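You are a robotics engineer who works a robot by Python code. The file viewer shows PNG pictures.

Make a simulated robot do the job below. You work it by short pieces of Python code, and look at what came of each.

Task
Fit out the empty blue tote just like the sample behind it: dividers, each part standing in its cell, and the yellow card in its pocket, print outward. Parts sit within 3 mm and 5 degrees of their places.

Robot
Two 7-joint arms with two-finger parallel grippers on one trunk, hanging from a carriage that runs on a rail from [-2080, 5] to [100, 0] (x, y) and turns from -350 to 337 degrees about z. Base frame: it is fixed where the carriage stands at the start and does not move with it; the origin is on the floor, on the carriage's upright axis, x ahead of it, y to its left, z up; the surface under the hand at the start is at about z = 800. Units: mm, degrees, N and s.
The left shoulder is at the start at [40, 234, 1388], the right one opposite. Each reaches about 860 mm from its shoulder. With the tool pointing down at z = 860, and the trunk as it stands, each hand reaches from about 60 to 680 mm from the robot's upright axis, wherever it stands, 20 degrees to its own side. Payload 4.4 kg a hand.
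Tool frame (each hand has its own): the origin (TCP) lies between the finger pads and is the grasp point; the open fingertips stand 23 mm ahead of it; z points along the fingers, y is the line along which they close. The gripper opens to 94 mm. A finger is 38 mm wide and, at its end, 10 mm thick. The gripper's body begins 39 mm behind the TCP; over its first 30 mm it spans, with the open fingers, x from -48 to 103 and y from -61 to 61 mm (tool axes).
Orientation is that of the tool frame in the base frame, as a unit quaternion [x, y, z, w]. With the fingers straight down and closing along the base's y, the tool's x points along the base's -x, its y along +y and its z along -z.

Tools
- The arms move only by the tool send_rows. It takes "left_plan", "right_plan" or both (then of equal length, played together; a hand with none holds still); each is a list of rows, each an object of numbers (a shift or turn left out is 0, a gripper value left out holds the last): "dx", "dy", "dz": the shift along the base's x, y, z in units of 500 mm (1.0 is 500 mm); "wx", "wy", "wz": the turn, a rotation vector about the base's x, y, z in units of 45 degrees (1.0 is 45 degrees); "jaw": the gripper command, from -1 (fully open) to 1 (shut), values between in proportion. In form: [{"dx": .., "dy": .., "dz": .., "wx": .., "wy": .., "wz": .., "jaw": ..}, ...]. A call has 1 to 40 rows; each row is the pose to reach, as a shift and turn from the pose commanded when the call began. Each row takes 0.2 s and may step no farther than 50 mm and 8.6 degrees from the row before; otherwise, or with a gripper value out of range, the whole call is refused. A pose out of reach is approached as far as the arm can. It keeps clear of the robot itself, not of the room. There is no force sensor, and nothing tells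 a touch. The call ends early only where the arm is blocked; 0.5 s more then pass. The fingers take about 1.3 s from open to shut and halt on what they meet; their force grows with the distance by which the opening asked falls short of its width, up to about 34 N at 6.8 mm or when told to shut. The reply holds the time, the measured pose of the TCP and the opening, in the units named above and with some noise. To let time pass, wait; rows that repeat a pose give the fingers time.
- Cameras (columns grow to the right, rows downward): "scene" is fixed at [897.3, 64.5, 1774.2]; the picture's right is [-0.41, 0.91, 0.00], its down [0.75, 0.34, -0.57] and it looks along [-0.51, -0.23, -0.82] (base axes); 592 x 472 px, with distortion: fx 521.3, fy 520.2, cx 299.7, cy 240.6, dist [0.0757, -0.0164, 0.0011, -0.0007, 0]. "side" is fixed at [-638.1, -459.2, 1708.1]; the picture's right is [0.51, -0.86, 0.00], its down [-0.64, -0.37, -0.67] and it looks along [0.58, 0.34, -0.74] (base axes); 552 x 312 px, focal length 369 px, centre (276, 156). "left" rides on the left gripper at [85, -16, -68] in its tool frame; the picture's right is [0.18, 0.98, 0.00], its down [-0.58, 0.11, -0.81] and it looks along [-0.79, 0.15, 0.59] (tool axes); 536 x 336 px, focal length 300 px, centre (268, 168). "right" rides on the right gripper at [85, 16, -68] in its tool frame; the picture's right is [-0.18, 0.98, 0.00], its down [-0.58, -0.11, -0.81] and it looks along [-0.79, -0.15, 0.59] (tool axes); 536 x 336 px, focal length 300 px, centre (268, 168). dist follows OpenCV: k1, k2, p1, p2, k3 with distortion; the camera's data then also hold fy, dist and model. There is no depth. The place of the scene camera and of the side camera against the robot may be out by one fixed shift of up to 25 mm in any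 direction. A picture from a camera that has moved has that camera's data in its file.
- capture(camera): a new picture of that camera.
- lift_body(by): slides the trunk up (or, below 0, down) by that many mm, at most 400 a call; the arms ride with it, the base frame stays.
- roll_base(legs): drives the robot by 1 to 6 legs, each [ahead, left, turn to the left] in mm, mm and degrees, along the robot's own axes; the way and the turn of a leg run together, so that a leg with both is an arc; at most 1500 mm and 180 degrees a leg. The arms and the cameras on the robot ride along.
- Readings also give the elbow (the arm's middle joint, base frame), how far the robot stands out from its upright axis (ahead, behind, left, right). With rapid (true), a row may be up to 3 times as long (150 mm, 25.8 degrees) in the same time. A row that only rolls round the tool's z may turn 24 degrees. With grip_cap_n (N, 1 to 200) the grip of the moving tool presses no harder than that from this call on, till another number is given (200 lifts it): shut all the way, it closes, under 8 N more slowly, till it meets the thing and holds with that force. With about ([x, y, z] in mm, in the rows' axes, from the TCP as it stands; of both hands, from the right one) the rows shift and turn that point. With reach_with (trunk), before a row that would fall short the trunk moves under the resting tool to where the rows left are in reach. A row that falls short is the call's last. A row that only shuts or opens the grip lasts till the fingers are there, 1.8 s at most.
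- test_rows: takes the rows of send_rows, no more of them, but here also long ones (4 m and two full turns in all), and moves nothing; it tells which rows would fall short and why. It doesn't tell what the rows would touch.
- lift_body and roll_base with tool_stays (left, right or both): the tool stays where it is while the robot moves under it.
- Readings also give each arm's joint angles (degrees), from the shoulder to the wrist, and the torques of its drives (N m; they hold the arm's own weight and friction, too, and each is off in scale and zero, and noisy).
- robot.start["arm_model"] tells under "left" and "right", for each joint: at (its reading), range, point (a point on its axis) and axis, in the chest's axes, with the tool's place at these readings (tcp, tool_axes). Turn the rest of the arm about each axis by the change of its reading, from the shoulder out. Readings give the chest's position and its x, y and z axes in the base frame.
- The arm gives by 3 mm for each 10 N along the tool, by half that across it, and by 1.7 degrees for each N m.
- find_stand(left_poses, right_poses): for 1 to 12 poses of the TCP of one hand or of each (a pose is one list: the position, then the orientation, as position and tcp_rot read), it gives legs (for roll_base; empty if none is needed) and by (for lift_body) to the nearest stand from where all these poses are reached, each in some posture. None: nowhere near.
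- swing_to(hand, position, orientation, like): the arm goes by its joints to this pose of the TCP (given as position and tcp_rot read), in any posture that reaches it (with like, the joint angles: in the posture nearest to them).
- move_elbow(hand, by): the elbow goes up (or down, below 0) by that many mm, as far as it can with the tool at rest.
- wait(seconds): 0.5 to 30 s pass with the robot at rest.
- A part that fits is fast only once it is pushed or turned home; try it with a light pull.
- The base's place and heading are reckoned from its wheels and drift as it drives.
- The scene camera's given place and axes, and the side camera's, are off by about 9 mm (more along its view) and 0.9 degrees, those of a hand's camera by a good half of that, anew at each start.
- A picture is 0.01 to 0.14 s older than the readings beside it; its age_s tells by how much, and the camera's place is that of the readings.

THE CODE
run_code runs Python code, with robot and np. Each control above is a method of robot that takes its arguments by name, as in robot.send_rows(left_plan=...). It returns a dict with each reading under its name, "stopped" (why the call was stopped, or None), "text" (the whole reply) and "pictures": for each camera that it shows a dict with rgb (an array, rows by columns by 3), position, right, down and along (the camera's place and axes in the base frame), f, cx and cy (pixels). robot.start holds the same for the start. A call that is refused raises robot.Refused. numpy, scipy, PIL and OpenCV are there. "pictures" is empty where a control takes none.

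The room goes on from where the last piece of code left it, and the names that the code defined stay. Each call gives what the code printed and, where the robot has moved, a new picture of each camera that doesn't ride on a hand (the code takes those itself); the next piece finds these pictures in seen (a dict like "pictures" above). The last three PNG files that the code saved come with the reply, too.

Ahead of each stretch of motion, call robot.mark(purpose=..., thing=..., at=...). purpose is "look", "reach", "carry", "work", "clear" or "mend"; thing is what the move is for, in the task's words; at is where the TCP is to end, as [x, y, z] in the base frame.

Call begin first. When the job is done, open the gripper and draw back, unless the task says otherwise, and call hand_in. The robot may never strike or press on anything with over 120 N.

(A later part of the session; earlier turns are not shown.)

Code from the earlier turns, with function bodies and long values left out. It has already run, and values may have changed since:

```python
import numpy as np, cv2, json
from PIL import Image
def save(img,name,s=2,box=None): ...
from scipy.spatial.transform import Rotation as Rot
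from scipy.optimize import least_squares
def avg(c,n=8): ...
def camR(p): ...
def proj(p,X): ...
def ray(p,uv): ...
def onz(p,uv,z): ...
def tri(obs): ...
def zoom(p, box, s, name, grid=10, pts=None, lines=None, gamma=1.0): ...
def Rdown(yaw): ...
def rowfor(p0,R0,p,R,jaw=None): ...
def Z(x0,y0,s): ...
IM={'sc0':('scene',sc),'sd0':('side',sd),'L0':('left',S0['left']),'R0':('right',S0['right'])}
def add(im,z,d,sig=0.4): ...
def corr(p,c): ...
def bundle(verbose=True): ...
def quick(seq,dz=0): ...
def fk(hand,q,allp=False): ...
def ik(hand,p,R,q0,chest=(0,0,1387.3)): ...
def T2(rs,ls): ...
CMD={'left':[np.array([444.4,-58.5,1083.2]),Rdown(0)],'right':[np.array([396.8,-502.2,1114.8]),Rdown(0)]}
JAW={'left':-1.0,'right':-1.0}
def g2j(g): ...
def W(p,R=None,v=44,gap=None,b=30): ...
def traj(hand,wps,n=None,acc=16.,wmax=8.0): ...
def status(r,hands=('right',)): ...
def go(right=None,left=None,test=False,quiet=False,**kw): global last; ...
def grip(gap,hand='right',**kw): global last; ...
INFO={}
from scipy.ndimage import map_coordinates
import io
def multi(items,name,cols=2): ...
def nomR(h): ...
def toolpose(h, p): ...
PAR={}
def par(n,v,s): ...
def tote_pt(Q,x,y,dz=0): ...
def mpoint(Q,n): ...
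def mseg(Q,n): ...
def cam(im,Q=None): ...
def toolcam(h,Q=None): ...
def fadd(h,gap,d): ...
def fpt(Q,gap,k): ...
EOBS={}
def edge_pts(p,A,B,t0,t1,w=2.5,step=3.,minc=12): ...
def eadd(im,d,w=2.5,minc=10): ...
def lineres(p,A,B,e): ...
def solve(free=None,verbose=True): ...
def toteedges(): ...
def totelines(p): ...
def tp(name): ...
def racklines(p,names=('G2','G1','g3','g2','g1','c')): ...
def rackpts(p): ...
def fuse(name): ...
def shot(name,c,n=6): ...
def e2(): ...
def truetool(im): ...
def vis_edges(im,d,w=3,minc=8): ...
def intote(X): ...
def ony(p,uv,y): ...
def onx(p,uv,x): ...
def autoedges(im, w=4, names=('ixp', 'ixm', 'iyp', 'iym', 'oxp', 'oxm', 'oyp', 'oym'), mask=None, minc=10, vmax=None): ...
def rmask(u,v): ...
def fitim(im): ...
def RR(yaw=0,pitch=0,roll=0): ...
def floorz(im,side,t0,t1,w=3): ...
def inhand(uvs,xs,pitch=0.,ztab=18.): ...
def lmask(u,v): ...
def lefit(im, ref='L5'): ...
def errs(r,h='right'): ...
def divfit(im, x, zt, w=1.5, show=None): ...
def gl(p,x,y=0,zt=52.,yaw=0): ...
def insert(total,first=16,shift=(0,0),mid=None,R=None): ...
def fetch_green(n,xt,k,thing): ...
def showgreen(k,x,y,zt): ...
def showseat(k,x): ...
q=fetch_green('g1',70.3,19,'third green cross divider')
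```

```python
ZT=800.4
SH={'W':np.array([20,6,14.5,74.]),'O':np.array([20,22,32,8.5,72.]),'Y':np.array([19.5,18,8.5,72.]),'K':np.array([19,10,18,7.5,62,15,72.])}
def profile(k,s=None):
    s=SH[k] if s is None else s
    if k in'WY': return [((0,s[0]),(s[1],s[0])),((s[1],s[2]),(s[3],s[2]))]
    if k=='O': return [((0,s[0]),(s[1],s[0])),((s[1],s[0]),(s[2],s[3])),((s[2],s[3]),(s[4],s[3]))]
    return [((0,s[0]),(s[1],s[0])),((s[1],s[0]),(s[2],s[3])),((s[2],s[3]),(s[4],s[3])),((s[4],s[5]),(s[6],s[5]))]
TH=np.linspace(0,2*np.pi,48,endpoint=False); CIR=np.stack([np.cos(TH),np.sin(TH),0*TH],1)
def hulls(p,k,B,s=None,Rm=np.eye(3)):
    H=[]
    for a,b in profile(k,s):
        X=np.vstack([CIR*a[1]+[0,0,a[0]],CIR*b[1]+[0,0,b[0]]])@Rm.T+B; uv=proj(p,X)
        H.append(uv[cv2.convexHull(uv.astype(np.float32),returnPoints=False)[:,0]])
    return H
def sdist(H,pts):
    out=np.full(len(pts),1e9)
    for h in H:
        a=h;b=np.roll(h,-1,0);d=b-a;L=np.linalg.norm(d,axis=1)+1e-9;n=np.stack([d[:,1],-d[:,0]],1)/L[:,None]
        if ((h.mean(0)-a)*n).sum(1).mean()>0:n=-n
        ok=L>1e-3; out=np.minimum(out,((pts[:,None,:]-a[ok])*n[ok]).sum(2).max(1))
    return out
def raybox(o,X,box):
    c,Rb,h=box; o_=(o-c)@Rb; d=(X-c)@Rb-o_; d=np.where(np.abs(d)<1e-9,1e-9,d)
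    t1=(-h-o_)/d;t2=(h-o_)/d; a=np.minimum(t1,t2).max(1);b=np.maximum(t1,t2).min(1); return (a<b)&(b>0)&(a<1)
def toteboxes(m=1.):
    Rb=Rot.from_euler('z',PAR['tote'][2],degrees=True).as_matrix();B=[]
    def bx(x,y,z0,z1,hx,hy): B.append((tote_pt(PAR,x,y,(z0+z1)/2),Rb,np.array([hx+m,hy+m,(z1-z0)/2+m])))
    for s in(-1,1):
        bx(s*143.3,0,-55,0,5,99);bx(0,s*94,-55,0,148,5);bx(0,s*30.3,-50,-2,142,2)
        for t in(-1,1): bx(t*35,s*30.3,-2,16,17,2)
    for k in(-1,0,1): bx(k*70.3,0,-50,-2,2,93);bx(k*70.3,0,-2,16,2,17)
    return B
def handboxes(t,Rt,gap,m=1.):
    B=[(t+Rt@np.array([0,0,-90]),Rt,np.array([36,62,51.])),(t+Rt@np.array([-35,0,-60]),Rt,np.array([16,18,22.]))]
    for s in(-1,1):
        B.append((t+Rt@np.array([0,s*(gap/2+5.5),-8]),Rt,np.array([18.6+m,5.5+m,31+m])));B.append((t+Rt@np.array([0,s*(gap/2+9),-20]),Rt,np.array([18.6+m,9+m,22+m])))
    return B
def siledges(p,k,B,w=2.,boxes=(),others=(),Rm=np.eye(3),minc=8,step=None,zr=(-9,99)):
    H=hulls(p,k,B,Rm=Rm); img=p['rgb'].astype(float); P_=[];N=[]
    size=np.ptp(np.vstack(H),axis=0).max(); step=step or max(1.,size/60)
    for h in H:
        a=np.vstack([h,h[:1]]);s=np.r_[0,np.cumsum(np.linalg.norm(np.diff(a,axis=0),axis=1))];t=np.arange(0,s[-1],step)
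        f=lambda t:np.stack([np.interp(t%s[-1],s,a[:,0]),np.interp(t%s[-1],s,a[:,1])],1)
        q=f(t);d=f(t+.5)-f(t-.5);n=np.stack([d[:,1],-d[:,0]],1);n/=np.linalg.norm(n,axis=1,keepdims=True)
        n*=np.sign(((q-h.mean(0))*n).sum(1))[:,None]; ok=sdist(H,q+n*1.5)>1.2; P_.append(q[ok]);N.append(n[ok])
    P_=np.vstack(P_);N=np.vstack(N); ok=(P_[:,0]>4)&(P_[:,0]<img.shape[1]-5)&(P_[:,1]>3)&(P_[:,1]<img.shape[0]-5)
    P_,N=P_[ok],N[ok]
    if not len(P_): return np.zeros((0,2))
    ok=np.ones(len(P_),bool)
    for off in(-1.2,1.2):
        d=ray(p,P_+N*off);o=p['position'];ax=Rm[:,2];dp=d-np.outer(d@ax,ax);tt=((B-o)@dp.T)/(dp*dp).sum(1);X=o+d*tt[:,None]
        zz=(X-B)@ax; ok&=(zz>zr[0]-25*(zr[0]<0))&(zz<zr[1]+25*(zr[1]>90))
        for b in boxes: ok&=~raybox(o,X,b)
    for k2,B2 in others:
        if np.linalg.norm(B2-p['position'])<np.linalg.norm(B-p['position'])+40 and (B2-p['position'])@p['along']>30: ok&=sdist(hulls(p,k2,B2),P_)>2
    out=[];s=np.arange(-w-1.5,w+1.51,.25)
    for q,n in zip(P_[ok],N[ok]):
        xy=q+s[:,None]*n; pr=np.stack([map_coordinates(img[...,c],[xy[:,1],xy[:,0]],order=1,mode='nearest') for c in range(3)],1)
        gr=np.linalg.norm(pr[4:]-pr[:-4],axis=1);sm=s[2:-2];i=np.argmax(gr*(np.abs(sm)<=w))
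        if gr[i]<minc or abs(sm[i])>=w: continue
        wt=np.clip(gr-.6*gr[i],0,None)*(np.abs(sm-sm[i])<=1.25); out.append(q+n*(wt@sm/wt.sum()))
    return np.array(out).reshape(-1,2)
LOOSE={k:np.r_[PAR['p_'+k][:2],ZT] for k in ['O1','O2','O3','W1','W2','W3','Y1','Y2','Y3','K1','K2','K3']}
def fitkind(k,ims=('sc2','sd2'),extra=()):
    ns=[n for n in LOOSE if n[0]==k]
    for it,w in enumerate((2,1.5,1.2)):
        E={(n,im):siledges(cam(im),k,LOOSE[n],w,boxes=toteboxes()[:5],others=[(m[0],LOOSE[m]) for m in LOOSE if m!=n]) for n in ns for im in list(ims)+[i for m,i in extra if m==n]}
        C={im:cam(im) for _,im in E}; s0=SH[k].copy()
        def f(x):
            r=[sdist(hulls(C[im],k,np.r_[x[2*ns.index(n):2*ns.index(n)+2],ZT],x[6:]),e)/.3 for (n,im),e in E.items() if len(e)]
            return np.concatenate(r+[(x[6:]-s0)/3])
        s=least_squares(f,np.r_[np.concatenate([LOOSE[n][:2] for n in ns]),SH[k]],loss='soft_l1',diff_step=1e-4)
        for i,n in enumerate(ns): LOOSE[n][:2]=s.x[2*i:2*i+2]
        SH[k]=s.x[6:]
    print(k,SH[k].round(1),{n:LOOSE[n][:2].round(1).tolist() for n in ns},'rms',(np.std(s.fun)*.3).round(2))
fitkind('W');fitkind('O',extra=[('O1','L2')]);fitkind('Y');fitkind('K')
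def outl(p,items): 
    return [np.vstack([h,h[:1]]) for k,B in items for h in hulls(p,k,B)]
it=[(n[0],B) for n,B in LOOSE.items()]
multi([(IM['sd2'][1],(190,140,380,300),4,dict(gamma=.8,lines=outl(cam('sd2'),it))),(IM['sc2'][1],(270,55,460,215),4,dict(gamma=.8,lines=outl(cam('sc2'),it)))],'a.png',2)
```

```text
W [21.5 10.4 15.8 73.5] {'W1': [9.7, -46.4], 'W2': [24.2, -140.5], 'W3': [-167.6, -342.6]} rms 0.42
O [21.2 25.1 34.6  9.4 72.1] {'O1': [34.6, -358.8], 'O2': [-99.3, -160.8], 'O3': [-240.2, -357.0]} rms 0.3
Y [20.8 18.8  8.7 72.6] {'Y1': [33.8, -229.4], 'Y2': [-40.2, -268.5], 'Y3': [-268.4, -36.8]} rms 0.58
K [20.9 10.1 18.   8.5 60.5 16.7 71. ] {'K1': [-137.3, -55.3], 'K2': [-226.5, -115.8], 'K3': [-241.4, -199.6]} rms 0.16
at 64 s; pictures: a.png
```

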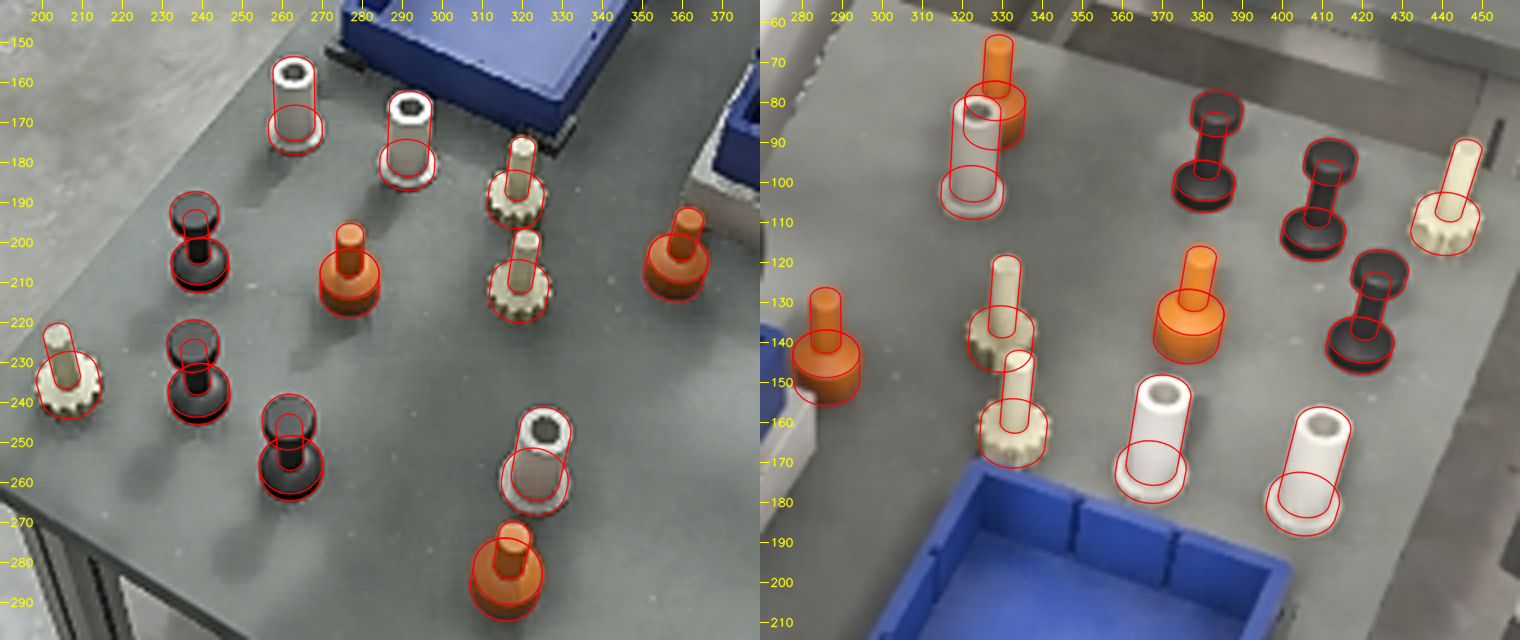

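```python
def ortho(p,c,z,half=28,res=.125):
    g=np.arange(-half,half,res); X,Y=np.meshgrid(g,-g); uv=proj(p,np.stack([c[0]+X.ravel(),c[1]+Y.ravel(),np.full(X.size,z)],1))
    im=cv2.remap(p['rgb'],uv[:,0].reshape(X.shape).astype(np.float32),uv[:,1].reshape(X.shape).astype(np.float32),cv2.INTER_CUBIC)
    n=len(g)//2
    for a in range(0,360,30): cv2.circle(im,(int(n+25/res*np.cos(np.radians(a))),int(n-25/res*np.sin(np.radians(a)))),3,(255,0,255),-1)
    return im
SC=np.array([249.4,-450.1]); 
sY={'sY1':SC+[105.3,0],'sY2':SC+[-35.15,60.6],'sY3':SC+[-35.15,-60.6]}
rows=[np.hstack([ortho(cam('L1'),LOOSE['Y1'],ZT+19),ortho(cam('sc2'),LOOSE['Y1'],ZT+19),ortho(cam('sd2'),LOOSE['Y3'],ZT+19)]),
np.hstack([ortho(cam('sc0'),c,ZT+55+19) for c in sY.values()]),np.hstack([ortho(cam('sd0'),c,ZT+55+19) for c in sY.values()])]
Image.fromarray(np.vstack(rows)).save('a.png')
```

```text
at 64 s; pictures: a.png
```

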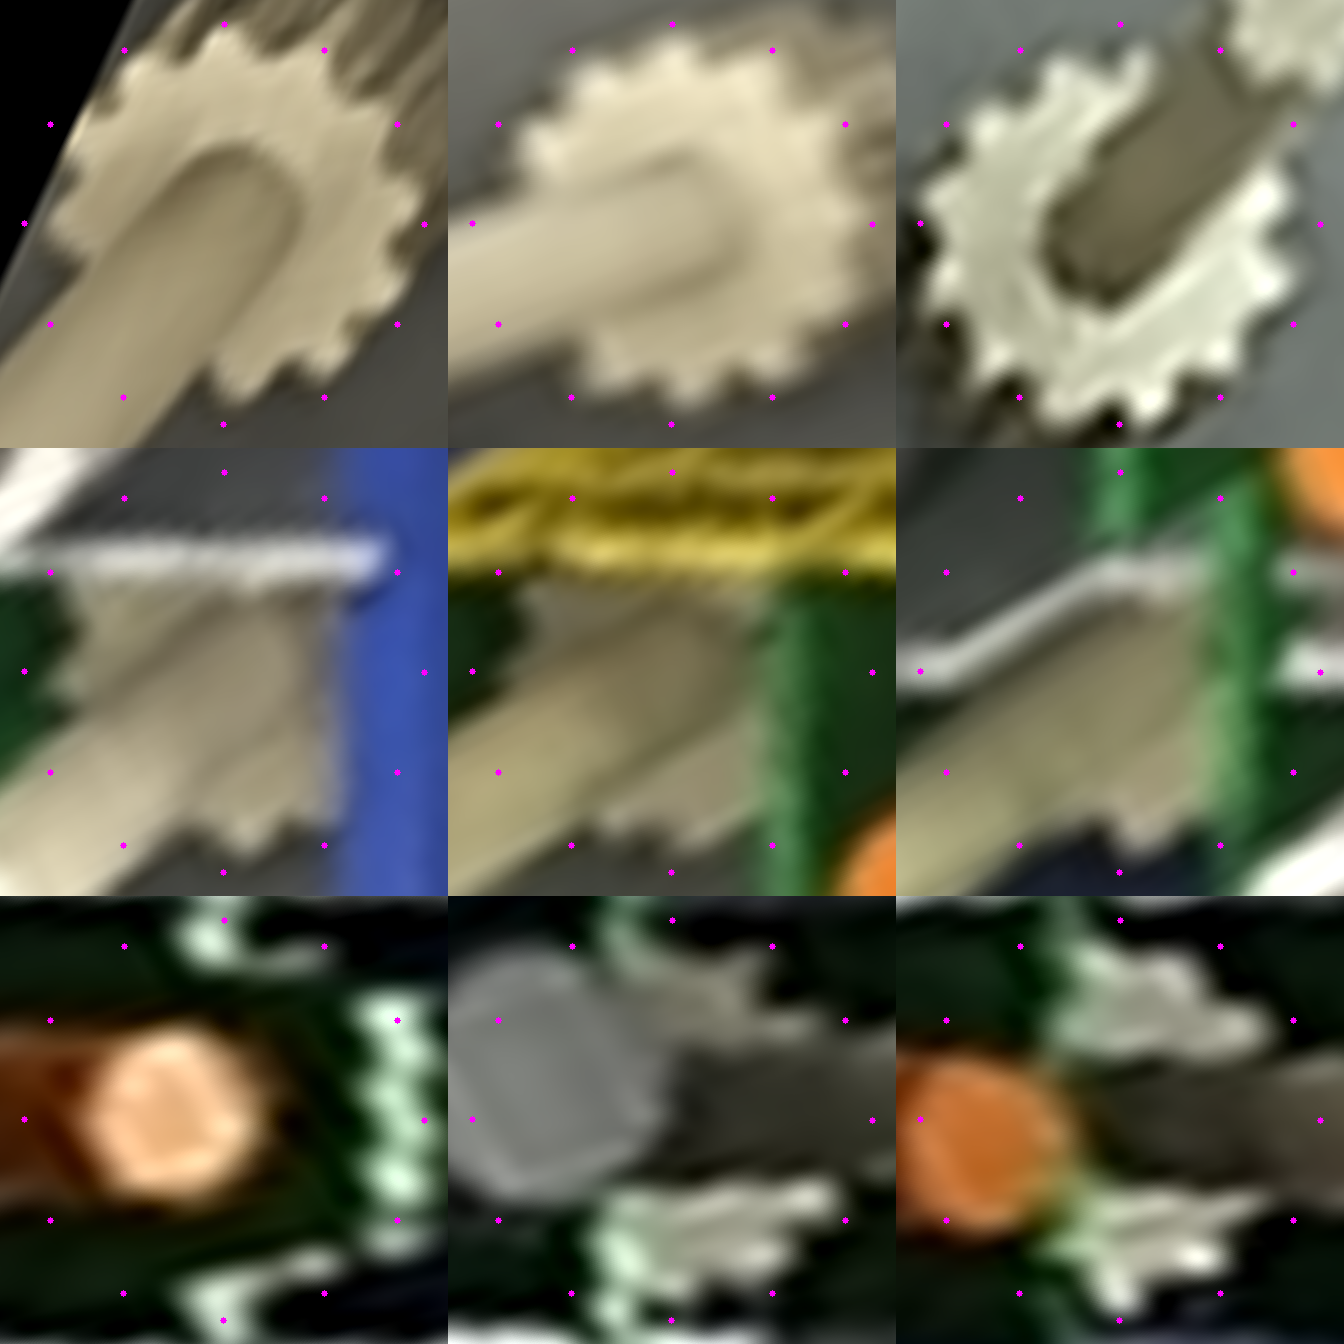

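```python
DSEG={}
for s in(-1,1):
    for e in(-2,2):
        for nm,(a,b,z) in dict(a=(-137,-77,-2.3),b=(77,137,-2.3),c=(-49,-21,15.7),d=(21,49,15.7)).items(): DSEG['G%d%d%s'%(s,e,nm)]=((a,s*30.3+e,z),(b,s*30.3+e,z))
for k in(-1,0,1):
    for e in(-2,2):
        for nm,(a,b,z) in dict(a=(-87,-36,-2.3),b=(36,87,-2.3),c=(-14,14,15.7)).items(): DSEG['g%d%d%s'%(k,e,nm)]=((k*70.3+e,a,z),(k*70.3+e,b,z))
_mseg=mseg
def mseg(Q,n):
    if n in DSEG: return tote_pt(Q,*DSEG[n][0]),tote_pt(Q,*DSEG[n][1])
    return _mseg(Q,n)
PLACED={}
def toolof(im):
    h=IM[im][0]; c=cam(im); tc=toolcam(h); Rt=camR(c).T@camR(tc); return c['position']-Rt@tc['position'],Rt
def visedges(im,w,held=None,extra=()):
    p=cam(im); h=IM[im][0]; boxes=toteboxes(-0.4)+list(extra)
    if h in CMD:
        t,Rt=toolof(im); boxes+=handboxes(t,Rt,INFO[im]['r'][h+'_finger_gap'],2.)
    Hs=[h_ for k,B in list(PLACED.values())+([held] if held else []) if (B+[0,0,72]-p['position'])@p['along']>35 for h_ in hulls(p,k,B)]
    for n in ['ixp','ixm','iyp','iym','oxp','oxm','oyp','oym']+list(DSEG):
        EOBS.pop((im,n),None); A,B=mseg(PAR,n); N=61 if n not in DSEG else 15; ts=np.linspace(.04,.96,N); X=A+(B-A)*ts[:,None]
        dep=(X-p['position'])@p['along']; uv=proj(p,X)
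        ok=(dep>30)&(uv[:,0]>7)&(uv[:,0]<p['rgb'].shape[1]-8)&(uv[:,1]>7)&(uv[:,1]<p['rgb'].shape[0]-8)
        if h=='right': ok&=uv[:,1]<228-0.075*uv[:,0]-6
        for b in boxes: ok&=~raybox(p['position'],X+[0,0,.3],b)
        if Hs: ok&=sdist(Hs,uv)>w+2
        pts=[];i=0
        while i<N:
            if ok[i]:
                j=i
                while j+1<N and ok[j+1]: j+=1
                if j>i+1:
                    e=edge_pts(p,A,B,ts[i],ts[j],w,minc=10)
                    if len(e): pts.append(e)
                i=j
            i+=1
        if not pts: continue
        e=np.vstack(pts)
        if len(e)<6: continue
        r_=lineres(p,A,B,e); k=np.abs(r_-np.median(r_))<.7
        if k.sum()>=6: EOBS[(im,n)]=e[k]
def locate(im,held=None,quiet=True):
    import contextlib
    with contextlib.redirect_stdout(io.StringIO()):
        for w in (3.5,2):
            visedges(im,w,held); t,Rt=fitim(im)
    rs=[np.median(lineres(cam(im),*mseg(PAR,k[1]),e)) for k,e in EOBS.items() if k[0]==im]
    print('  %s: %d edges, rms %.2f px, tool in tote %s tilt %s'%(im,len(rs),np.sqrt(np.mean(np.square(rs))),intote(t).round(1),np.degrees((Rot.from_matrix(Rt)*Rdown(90).inv()).as_rotvec()).round(1)))
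    for k in [k for k in EOBS if k[0]==im]: del EOBS[k]
    return t,Rt
def fitpart(im,k,B0,boxes=(),others=(),ws=(7,3.5,2),zs=.6,tilt=False,zr=(-9,99)):
    p=cam(im); x=np.r_[B0,0,0].astype(float); rm=lambda x:Rot.from_rotvec(np.radians([x[3],x[4],0])).as_matrix()
    for w in ws:
        e=siledges(p,k,x[:3],w,boxes,others,Rm=rm(x),zr=zr)
        if len(e)<8: print('few edges',len(e)); return x[:3],e,x[3:]
        f=lambda y:np.r_[sdist(hulls(p,k,y[:3],Rm=rm(y)),e)/(.35*np.sqrt(len(e)/25)),(y[2]-B0[2])/zs,y[3:]/(3 if tilt else .02),(y[:2]-B0[:2])/5]
        x=least_squares(f,x,loss='soft_l1',diff_step=None,x_scale=1.).x
    r_=sdist(hulls(p,k,x[:3],Rm=rm(x)),e); print('  %s %s: n=%d mad %.2f px, base %s tilt %s'%(im,k,len(e),np.median(np.abs(r_)),x[:3].round(1),x[3:].round(1)))
    return x[:3],e,x[3:]
DIA={'W':31,'O':18,'Y':17,'K':33.5}
def liftbody(by,**kw):
    global last
    r=robot.lift_body(by=by,**kw); last=r
    for h in CMD:
        if kw.get('tool_stays') not in(h,'both'): CMD[h][0]=CMD[h][0]+[0,0,by]
    status(r,['right','left']); return r
locate('R19')
robot.mark(purpose='clear',thing='third green cross divider',at=[320,-130,958])
grip(18); liftbody(100)
P_=LOOSE['W2']; path=[W((P_[0],P_[1],935),90,gap=54,b=25),W((P_[0],P_[1],905),90,v=18)]
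go(right=path,test=True)
robot.mark(purpose='reach',thing='white sleeve',at=[24,-140,876])
r=go(right=path); print(r['right_elbow'],r['stands out'])
for n_,c in (('L21','left'),('R21','right'),('sc21','scene')): shot(n_,c)
t,Rt=toolof('R21')
B,e,_=fitpart('R21','W',LOOSE['W2'],handboxes(t,Rt,54))
zoom(IM['R21'][1],(0,0,536,240),2.6,'a.png',grid=20,lines=outl(cam('R21'),[('W',B),('W',LOOSE['W1'])]))
zoom(IM['L21'][1],(100,0,420,240),4.3,'b.png',gamma=0.7,lines=totelines(cam('L21'))[:8])
```

```text
R19: 16 edges, rms 0.33 px, tool in tote [70.4 -0.8 55.6] tilt [-0.4  0.1 -0.1]
t=65.1 stopped=None chest=[-0.2, -0.7, 1388.2]
 right pos [319.0, -129.2, 857.4] err [-0.9  0.4 -0.3] rot [-0.24 -0.08  0.02] gap 17.5 q [27.0, 34.4, -76.8, 105.6, 34.4, -80.1, -19.8] tq [10.01, 3.28, 4.26, 6.51, -0.04, 0.15, -0.14]
t=66.9 stopped=None chest=[-0.9, 0.8, 1489.0]
 right pos [318.7, -128.7, 957.8] err [-1.2  0.9  0.1] rot [-0.24 -0.08  0.02] gap 17.5 q [27.5, 34.5, -77.4, 105.6, 34.6, -79.8, -19.5] tq [10.79, 3.57, 4.42, 6.45, -0.01, 0.05, -0.07]
 left pos [311.6, 119.9, 1185.3] err [ 1.6 -0.1  0.3] rot [ 0.04 -0.25  0.18] gap 93.9 q [65.5, 39.1, -93.4, 135.4, 63.2, -90.5, -11.1] tq [19.76, 1.35, 6.45, 2.71, 0.09, -0.25, 0.03]
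10 rows: every row is in reach
t=69.3 stopped=None chest=[-0.8, 0.8, 1489.5]
 right pos [23.7, -142.7, 903.5] err [-0.5 -2.2 -1.5] rot [-0.24 -0.24  0.  ] gap 53.4 q [-0.2, 39.4, -92.6, 114.6, -2.2, -75.4, 2.7] tq [-0.13, 4.91, -0.88, 7.54, 0.02, 0.1, -0.18]
[35.0, -445.4, 1180.4] [400.0, 94.0, 513.0, 514.0]
  R21 W: n=17 mad 0.91 px, base [  23.  -142.6  800.9] tilt [-0. -0.]
at 69 s; pictures: scene, side, a.png, b.png
```

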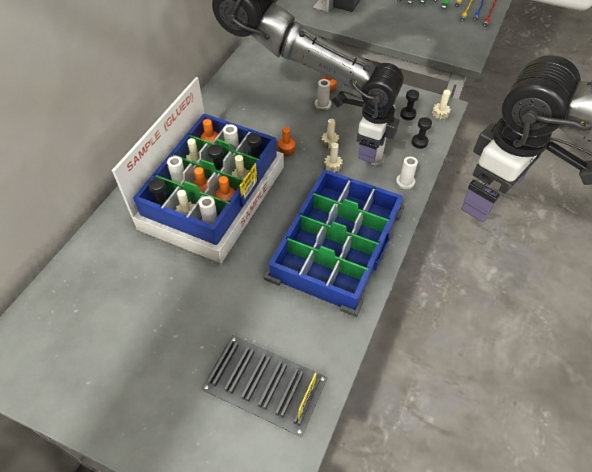

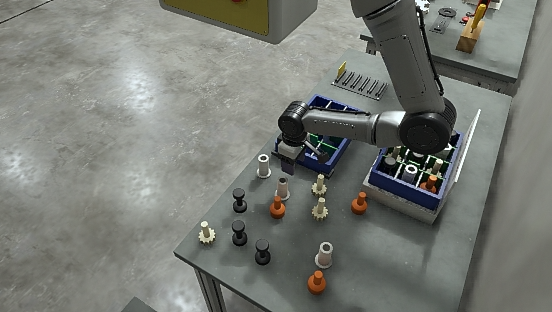

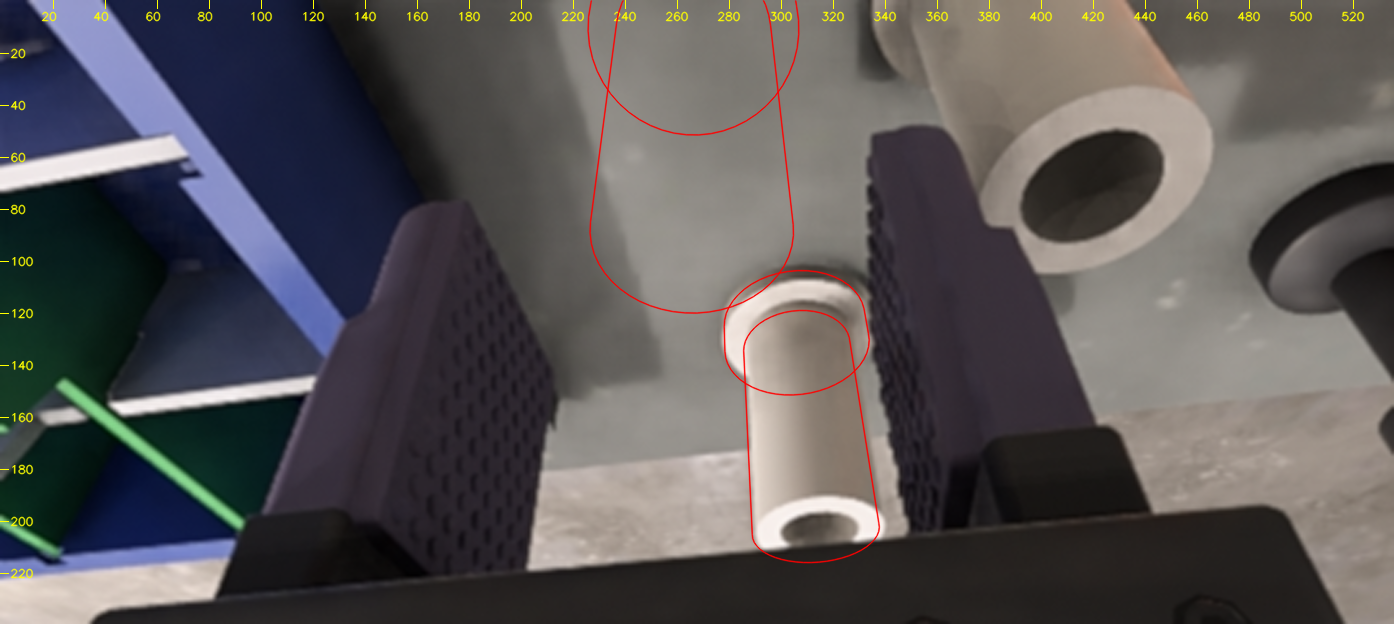

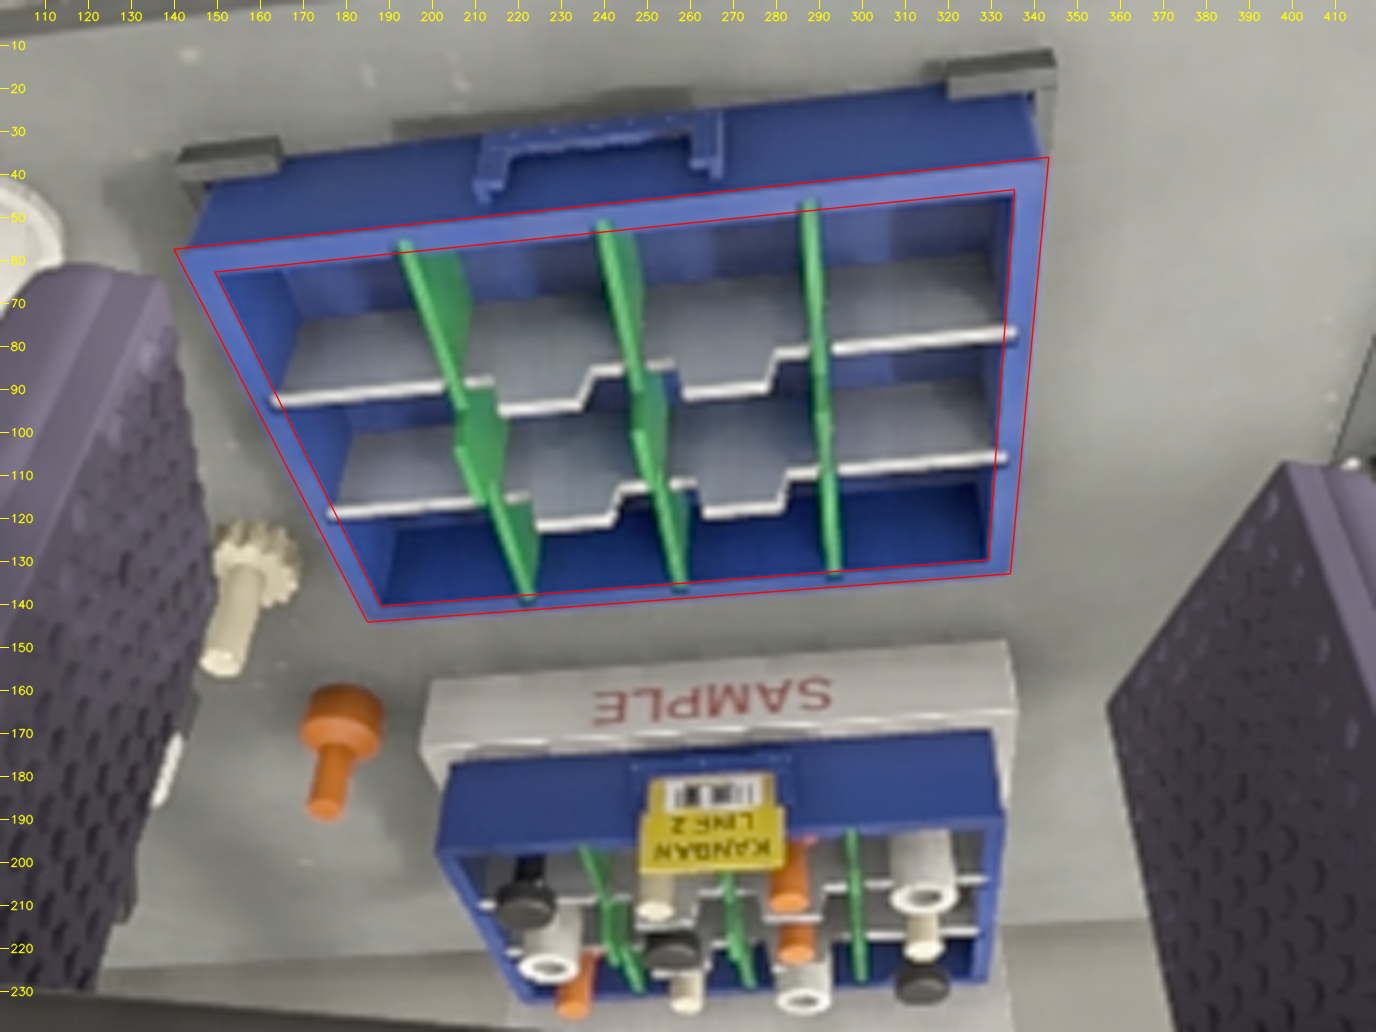

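```python
for n_,c in (('R22','right'),('sc22','scene'),('sd22','side'),('L22','left')): shot(n_,c)
print(last['text'])
it=[(n[0],B) for n,B in LOOSE.items()]
multi([(IM['sd22'][1],(220,120,350,240),6,dict(gamma=.8,lines=outl(cam('sd2'),it))),(IM['sc22'][1],(310,80,440,200),6,dict(gamma=.8,lines=outl(cam('sc2'),it)))],'a.png',2)
zoom(IM['R22'][1],(0,0,536,240),2.6,'b.png',grid=20)
```

```text
clock: 69.3
left_position: [311.6, 119.9, 1185.8]
left_tcp_rot: [0.808, 0.589, 0.002, 0.001]
left_finger_gap: 93.9
left_joint angles: [65.5, 39.2, -93.4, 135.4, 63.2, -90.5, -11.1]
left_joint torques: [19.35, 0.9, 6.09, 2.53, -0.02, -0.12, -0.01]
left_elbow: [322.2, 445.2, 1361.2]
right_position: [23.7, -142.7, 903.5]
right_tcp_rot: [-0.707, 0.707, -0.003, 0.0]
right_finger_gap: 53.4
right_joint angles: [-0.2, 39.4, -92.6, 114.6, -2.2, -75.4, 2.7]
right_joint torques: [-0.13, 4.91, -0.88, 7.54, 0.02, 0.1, -0.18]
right_elbow: [35.0, -445.4, 1180.4]
right joints allow a turn about the tool's z of: [250.0, -220.0]
trunk travel left (down, up): [-625.0, 145.0]
robot x, y, heading: [-2.3, 0.5, 0.1]
stands out: [400.0, 94.0, 513.0, 514.0]
chest position: [-0.8, 0.8, 1489.5]
chest axes: [[1.0, 0.0, 0.0], [0.0, 1.0, -0.0001], [0.0, 0.0001, 1.0]]
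at 69 s; pictures: a.png, b.png
```

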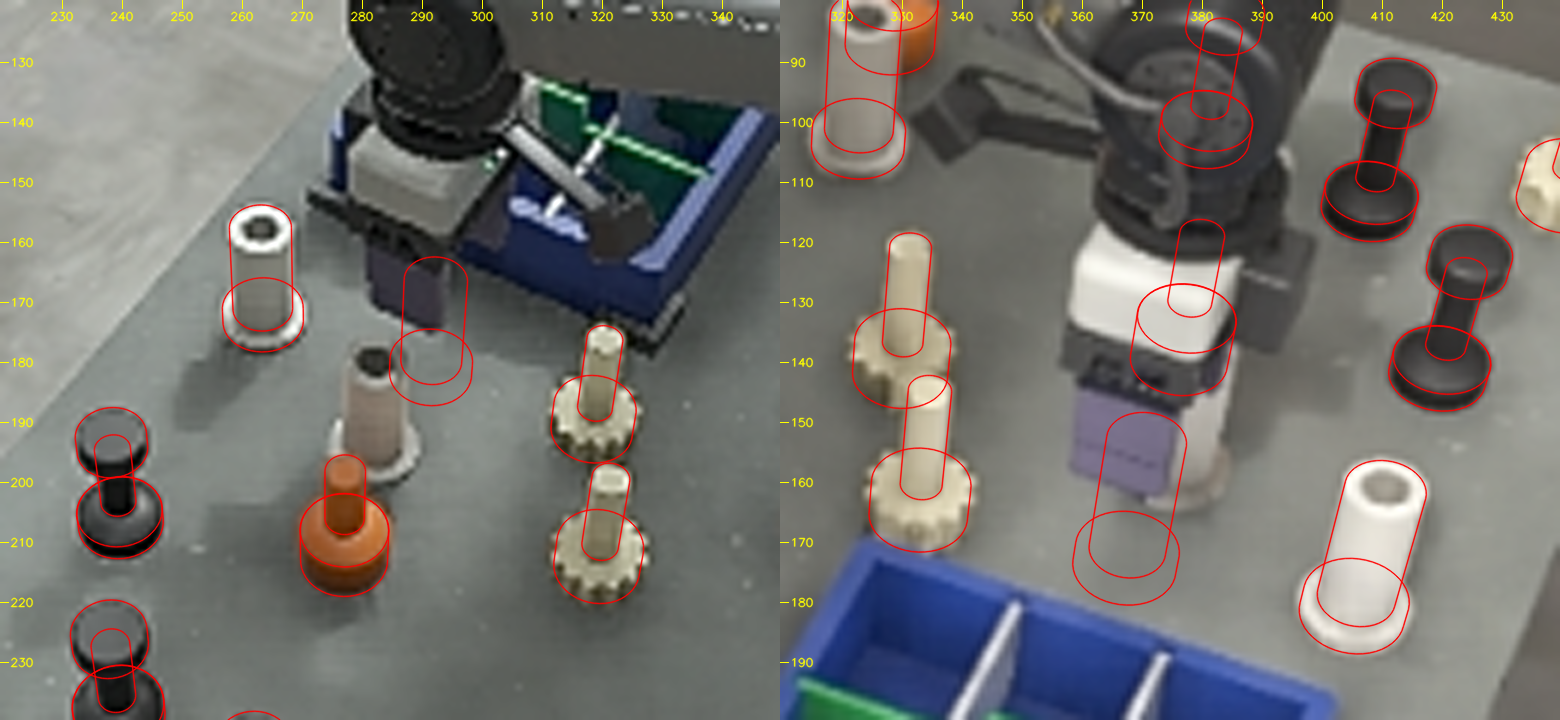

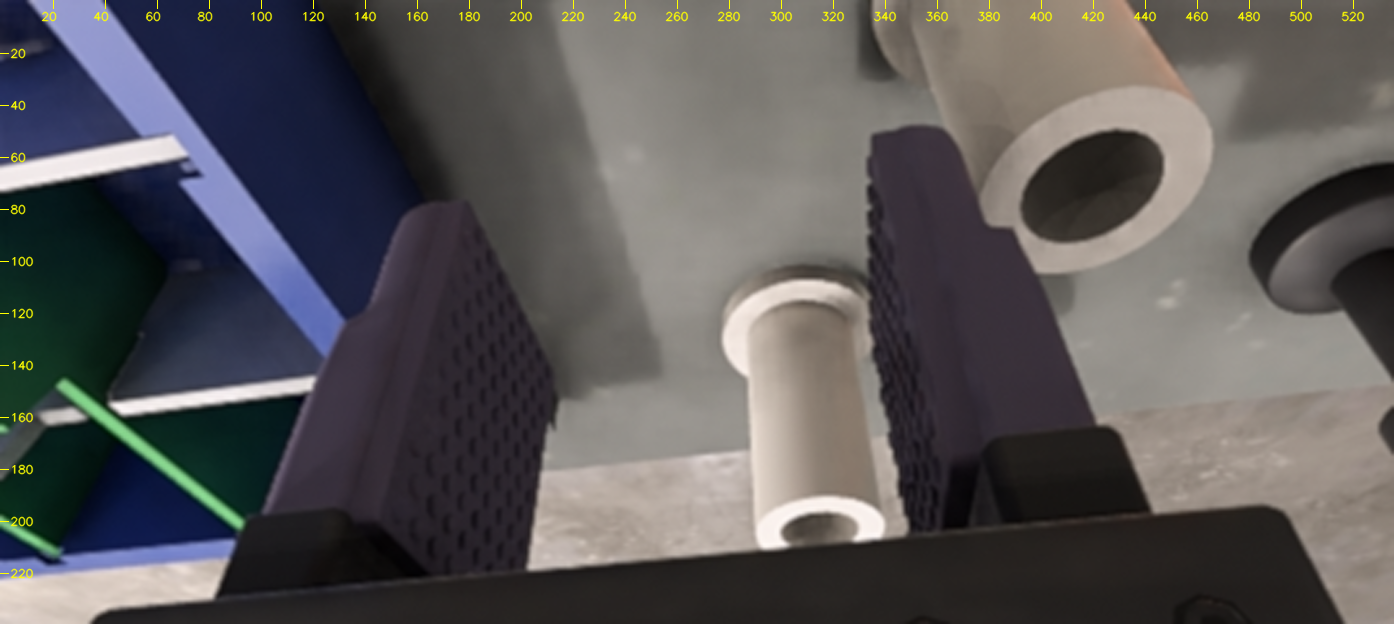

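```python
sv=CMD['right'];sj=JAW['right']
CMD['right']=[np.array([319.9,-129.6,957.7]),Rdown(89.9)];JAW['right']=g2j(18)
for p_,R_,j_ in traj('right',path): print(p_.round(1),round(47*(1-j_),1))
CMD['right']=sv;JAW['right']=sj
t,Rt=toolof('R22'); hb=handboxes(t,Rt,54)
B0=np.r_[onz(cam('R22'),(420,70),ZT+73.5)[0][:2],ZT]; print(B0)
B,e,tl_=fitpart('R22','W',B0,hb,tilt=True)
B2,e2_,_=fitpart('sd22','W',B,hb,others=[('O',LOOSE['O2'])],ws=(2,1.5))
B1,e1,_=fitpart('R22','W',LOOSE['W1'],hb)
zoom(IM['R22'][1],(250,0,536,230),4.5,'b.png',grid=20,lines=outl(cam('R22'),[('W',B),('W',B1)]),pts=np.vstack([e,e1]))
```

```text
[ 304.1 -130.2  956.5] 19.9
[ 272.4 -131.4  954.1] 23.8
[ 229.3 -132.9  950.7] 29.0
[ 185.7 -134.6  947.4] 34.3
[ 142.  -136.2  944. ] 39.7
[  98.4 -137.8  940.7] 45.0
[  56.8 -139.3  937.5] 50.0
[  29.6 -140.3  933.2] 53.6
[  24.2 -140.5  916.8] 54.0
[  24.2 -140.5  905. ] 54.0
[ -36.64328281 -141.74009055  800.4       ]
  R22 W: n=59 mad 0.24 px, base [ -34.4 -143.1  802.2] tilt [-1.  -1.1]
  sd22 W: n=43 mad 0.52 px, base [ -41.5 -145.7  802. ] tilt [ 0. -0.]
  R22 W: n=73 mad 0.18 px, base [  8.8 -47.9 805.8] tilt [-0. -0.]
at 69 s; pictures: b.png
```

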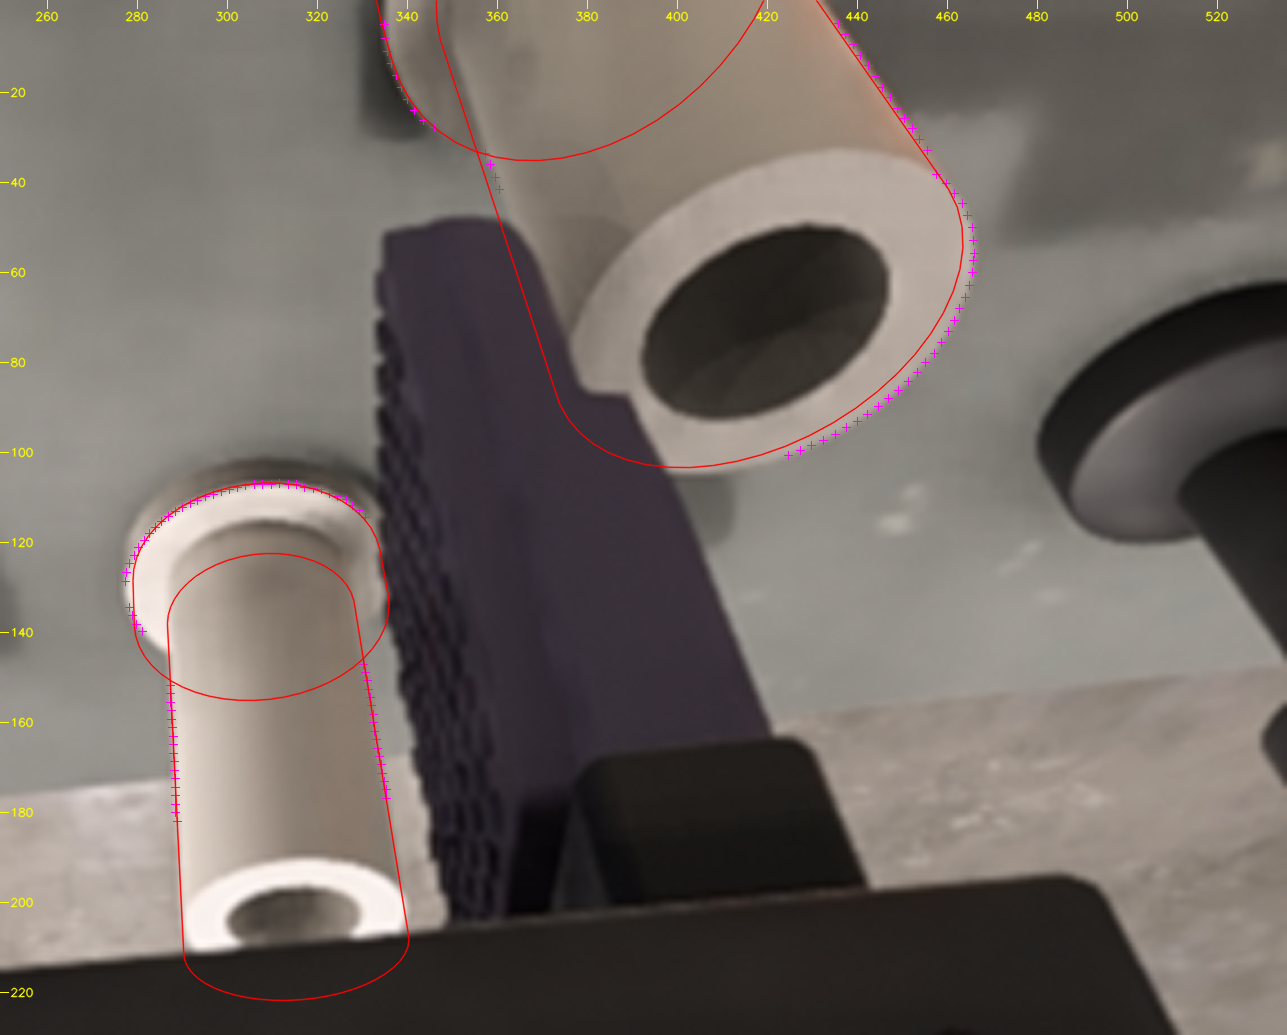

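```python
LOOSE['W2']=np.array([-36.6,-141.5,ZT]); SH['W']=np.array([21,6,15.2,73.5])
c0=CMD['right'][0].copy(); P_=LOOSE['W2']
robot.mark(purpose='reach',thing='white sleeve',at=[-37,-141,876])
r=go(right=[W(c0+[-12,0,9],90,v=20,b=8,gap=50),W((P_[0],P_[1]+1,914),90,b=14,v=25),W((P_[0],P_[1]+1,877),90,v=14)])
shot('R23','right')
t,Rt=toolof('R23'); B,e,tl_=fitpart('R23','W',LOOSE['W2'],handboxes(t,Rt,50)); print('from TCP',(B-t).round(1))
zoom(IM['R23'][1],(130,0,400,230),4.5,'a.png',grid=20,lines=outl(cam('R23'),[('W',B)]),pts=e)
```

```text
t=70.9 stopped=None chest=[-0.9, 0.7, 1488.8]
 right pos [-36.6, -141.2, 877.1] err [ 0.  -0.7  0.1] rot [ 0.16 -0.   -0.24] gap 50.2 q [-5.3, 37.4, -95.7, 107.7, -9.5, -70.8, 7.8] tq [-3.22, 4.71, -2.0, 7.34, -0.01, 0.12, -0.16]
  R23 W: n=75 mad 0.19 px, base [ -37.2 -142.7  798.7] tilt [ 0. -0.]
from TCP [ -0.3  -2.3 -78.2]
at 71 s; pictures: scene, side, a.png
```

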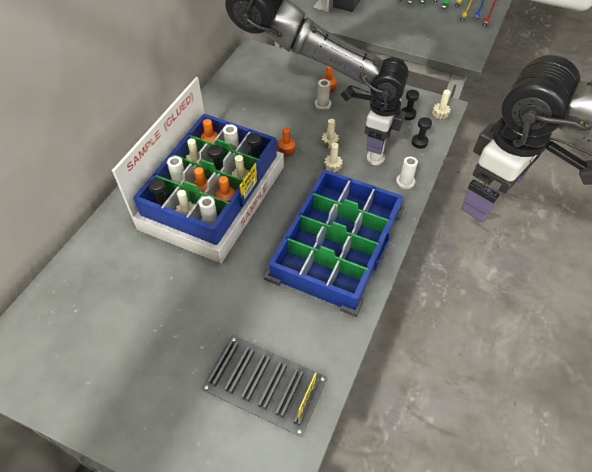

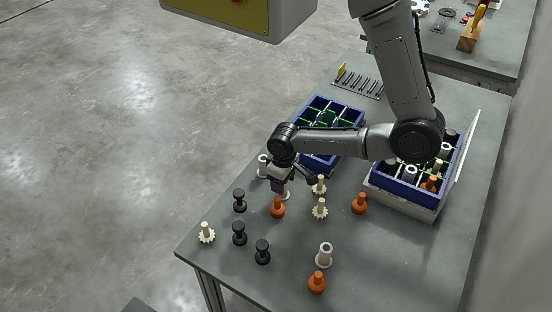

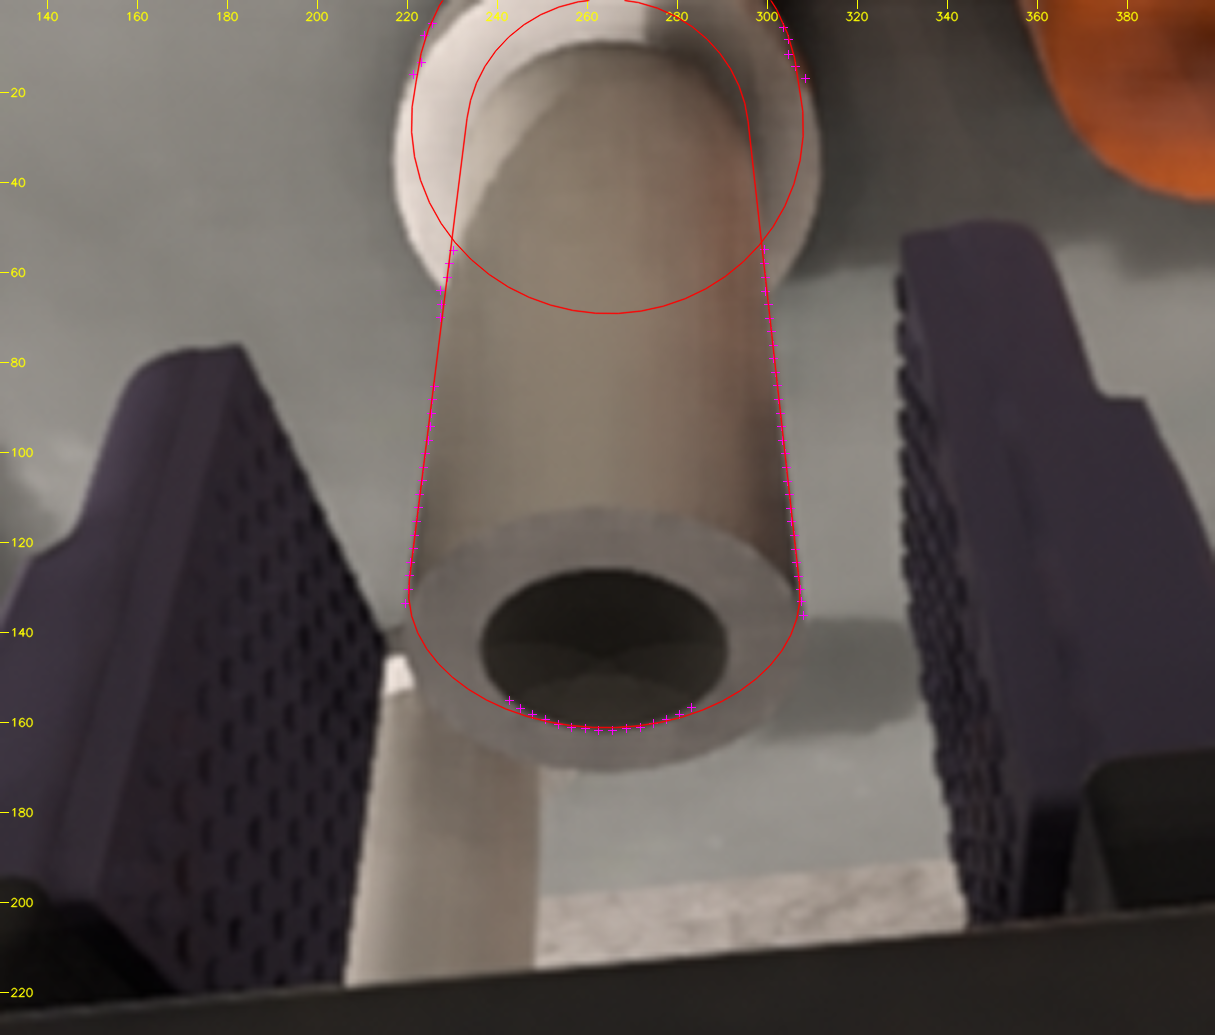

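```python
def circ(p,B,z,r,n=180,Rm=np.eye(3)):
    th=np.linspace(0,2*np.pi,n,endpoint=False); return proj(p,np.stack([r*np.cos(th),r*np.sin(th),0*th+z],1)@Rm.T+B)
def cdist(p,B,z,r,pts):
    h=circ(p,B,z,r); return sdist([h],np.array(pts,float))
z_=Z(130,0,4.5)
top=[z_(*q) for q in [(405,625),(806,630),(605,507),(605,772),(470,537),(745,540),(470,730),(540,763),(745,730)]]
bore=[z_(*q) for q in [(481,648),(728,648),(605,568),(605,730),(520,590),(690,590),(520,708),(690,708)]]
fl=[z_(*q) for q in [(393,160),(822,170),(415,243),(442,290),(800,255),(775,295),(420,60),(470,5)]]
jn=[z_(*q) for q in [(612,40),(540,55),(690,62)]]
p=cam('R23')
def f(x):
    B=np.r_[x[:2],ZT]; return np.r_[cdist(p,B,x[2],x[3],top),cdist(p,B,x[2],x[4],bore),cdist(p,B,x[5],x[6],fl),cdist(p,B,x[5],x[3],jn),(x[5]-7)/1.5]
s=least_squares(f,[-37,-141,74,15,9,6,21]); print(s.x.round(2),s.fun.round(1))
# the same bore in the earlier view
b2=[Z(250,0,4.5)(*q) for q in [(641,355),(889,287),(810,224),(720,421),(690,270),(850,365)]]
def f2(x):
    return np.r_[f(x),cdist(cam('R22'),np.r_[x[0],x[1],ZT],x[2],x[4],b2)*.3]
s2=least_squares(f2,s.x); print(s2.x.round(2),s2.fun.round(1))
shot('sc23','scene')
x=s.x; B=np.r_[x[:2],ZT]; SH['W']=np.array([x[6],x[5],x[3],x[2]])
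multi([(IM['R23'][1],(200,0,330,180),5,dict(lines=outl(p,[('W',B)])+[circ(p,B,x[2],x[4]),circ(p,B,x[2],x[3])])),(IM['sc23'][1],(355,130,425,195),10,dict(lines=outl(cam('sc23'),[('W',B),('W',LOOSE['W1'])])))],'a.png')
```

```text
[ -36.7  -139.51   73.7    15.79    9.75    7.     23.19] [ 0.1  0.1 -0.4  0.4  0.5  0.6 -0.9  0.  -0.7  0.3 -0.2 -0.3  0.3 -0.2 -0.2  0.4  0.2 -0.  -0.3 -0.7  0.   0.   0.6  0.2  0.1 -0.2 -0.1  0.2 -0. ]
[ -36.7  -139.57   73.73   15.78    9.76    7.1    23.17] [ 0.1  0.1 -0.4  0.4  0.4  0.6 -0.9  0.1 -0.6  0.2 -0.2 -0.4  0.3 -0.3 -0.3  0.4  0.2 -0.1 -0.2 -0.7  0.   0.1  0.6  0.2  0.1 -0.2 -0.1  0.2  0.1  0.2  0.1  0.8 -0.6
  0.8 -0.4]
at 71 s; pictures: a.png
```

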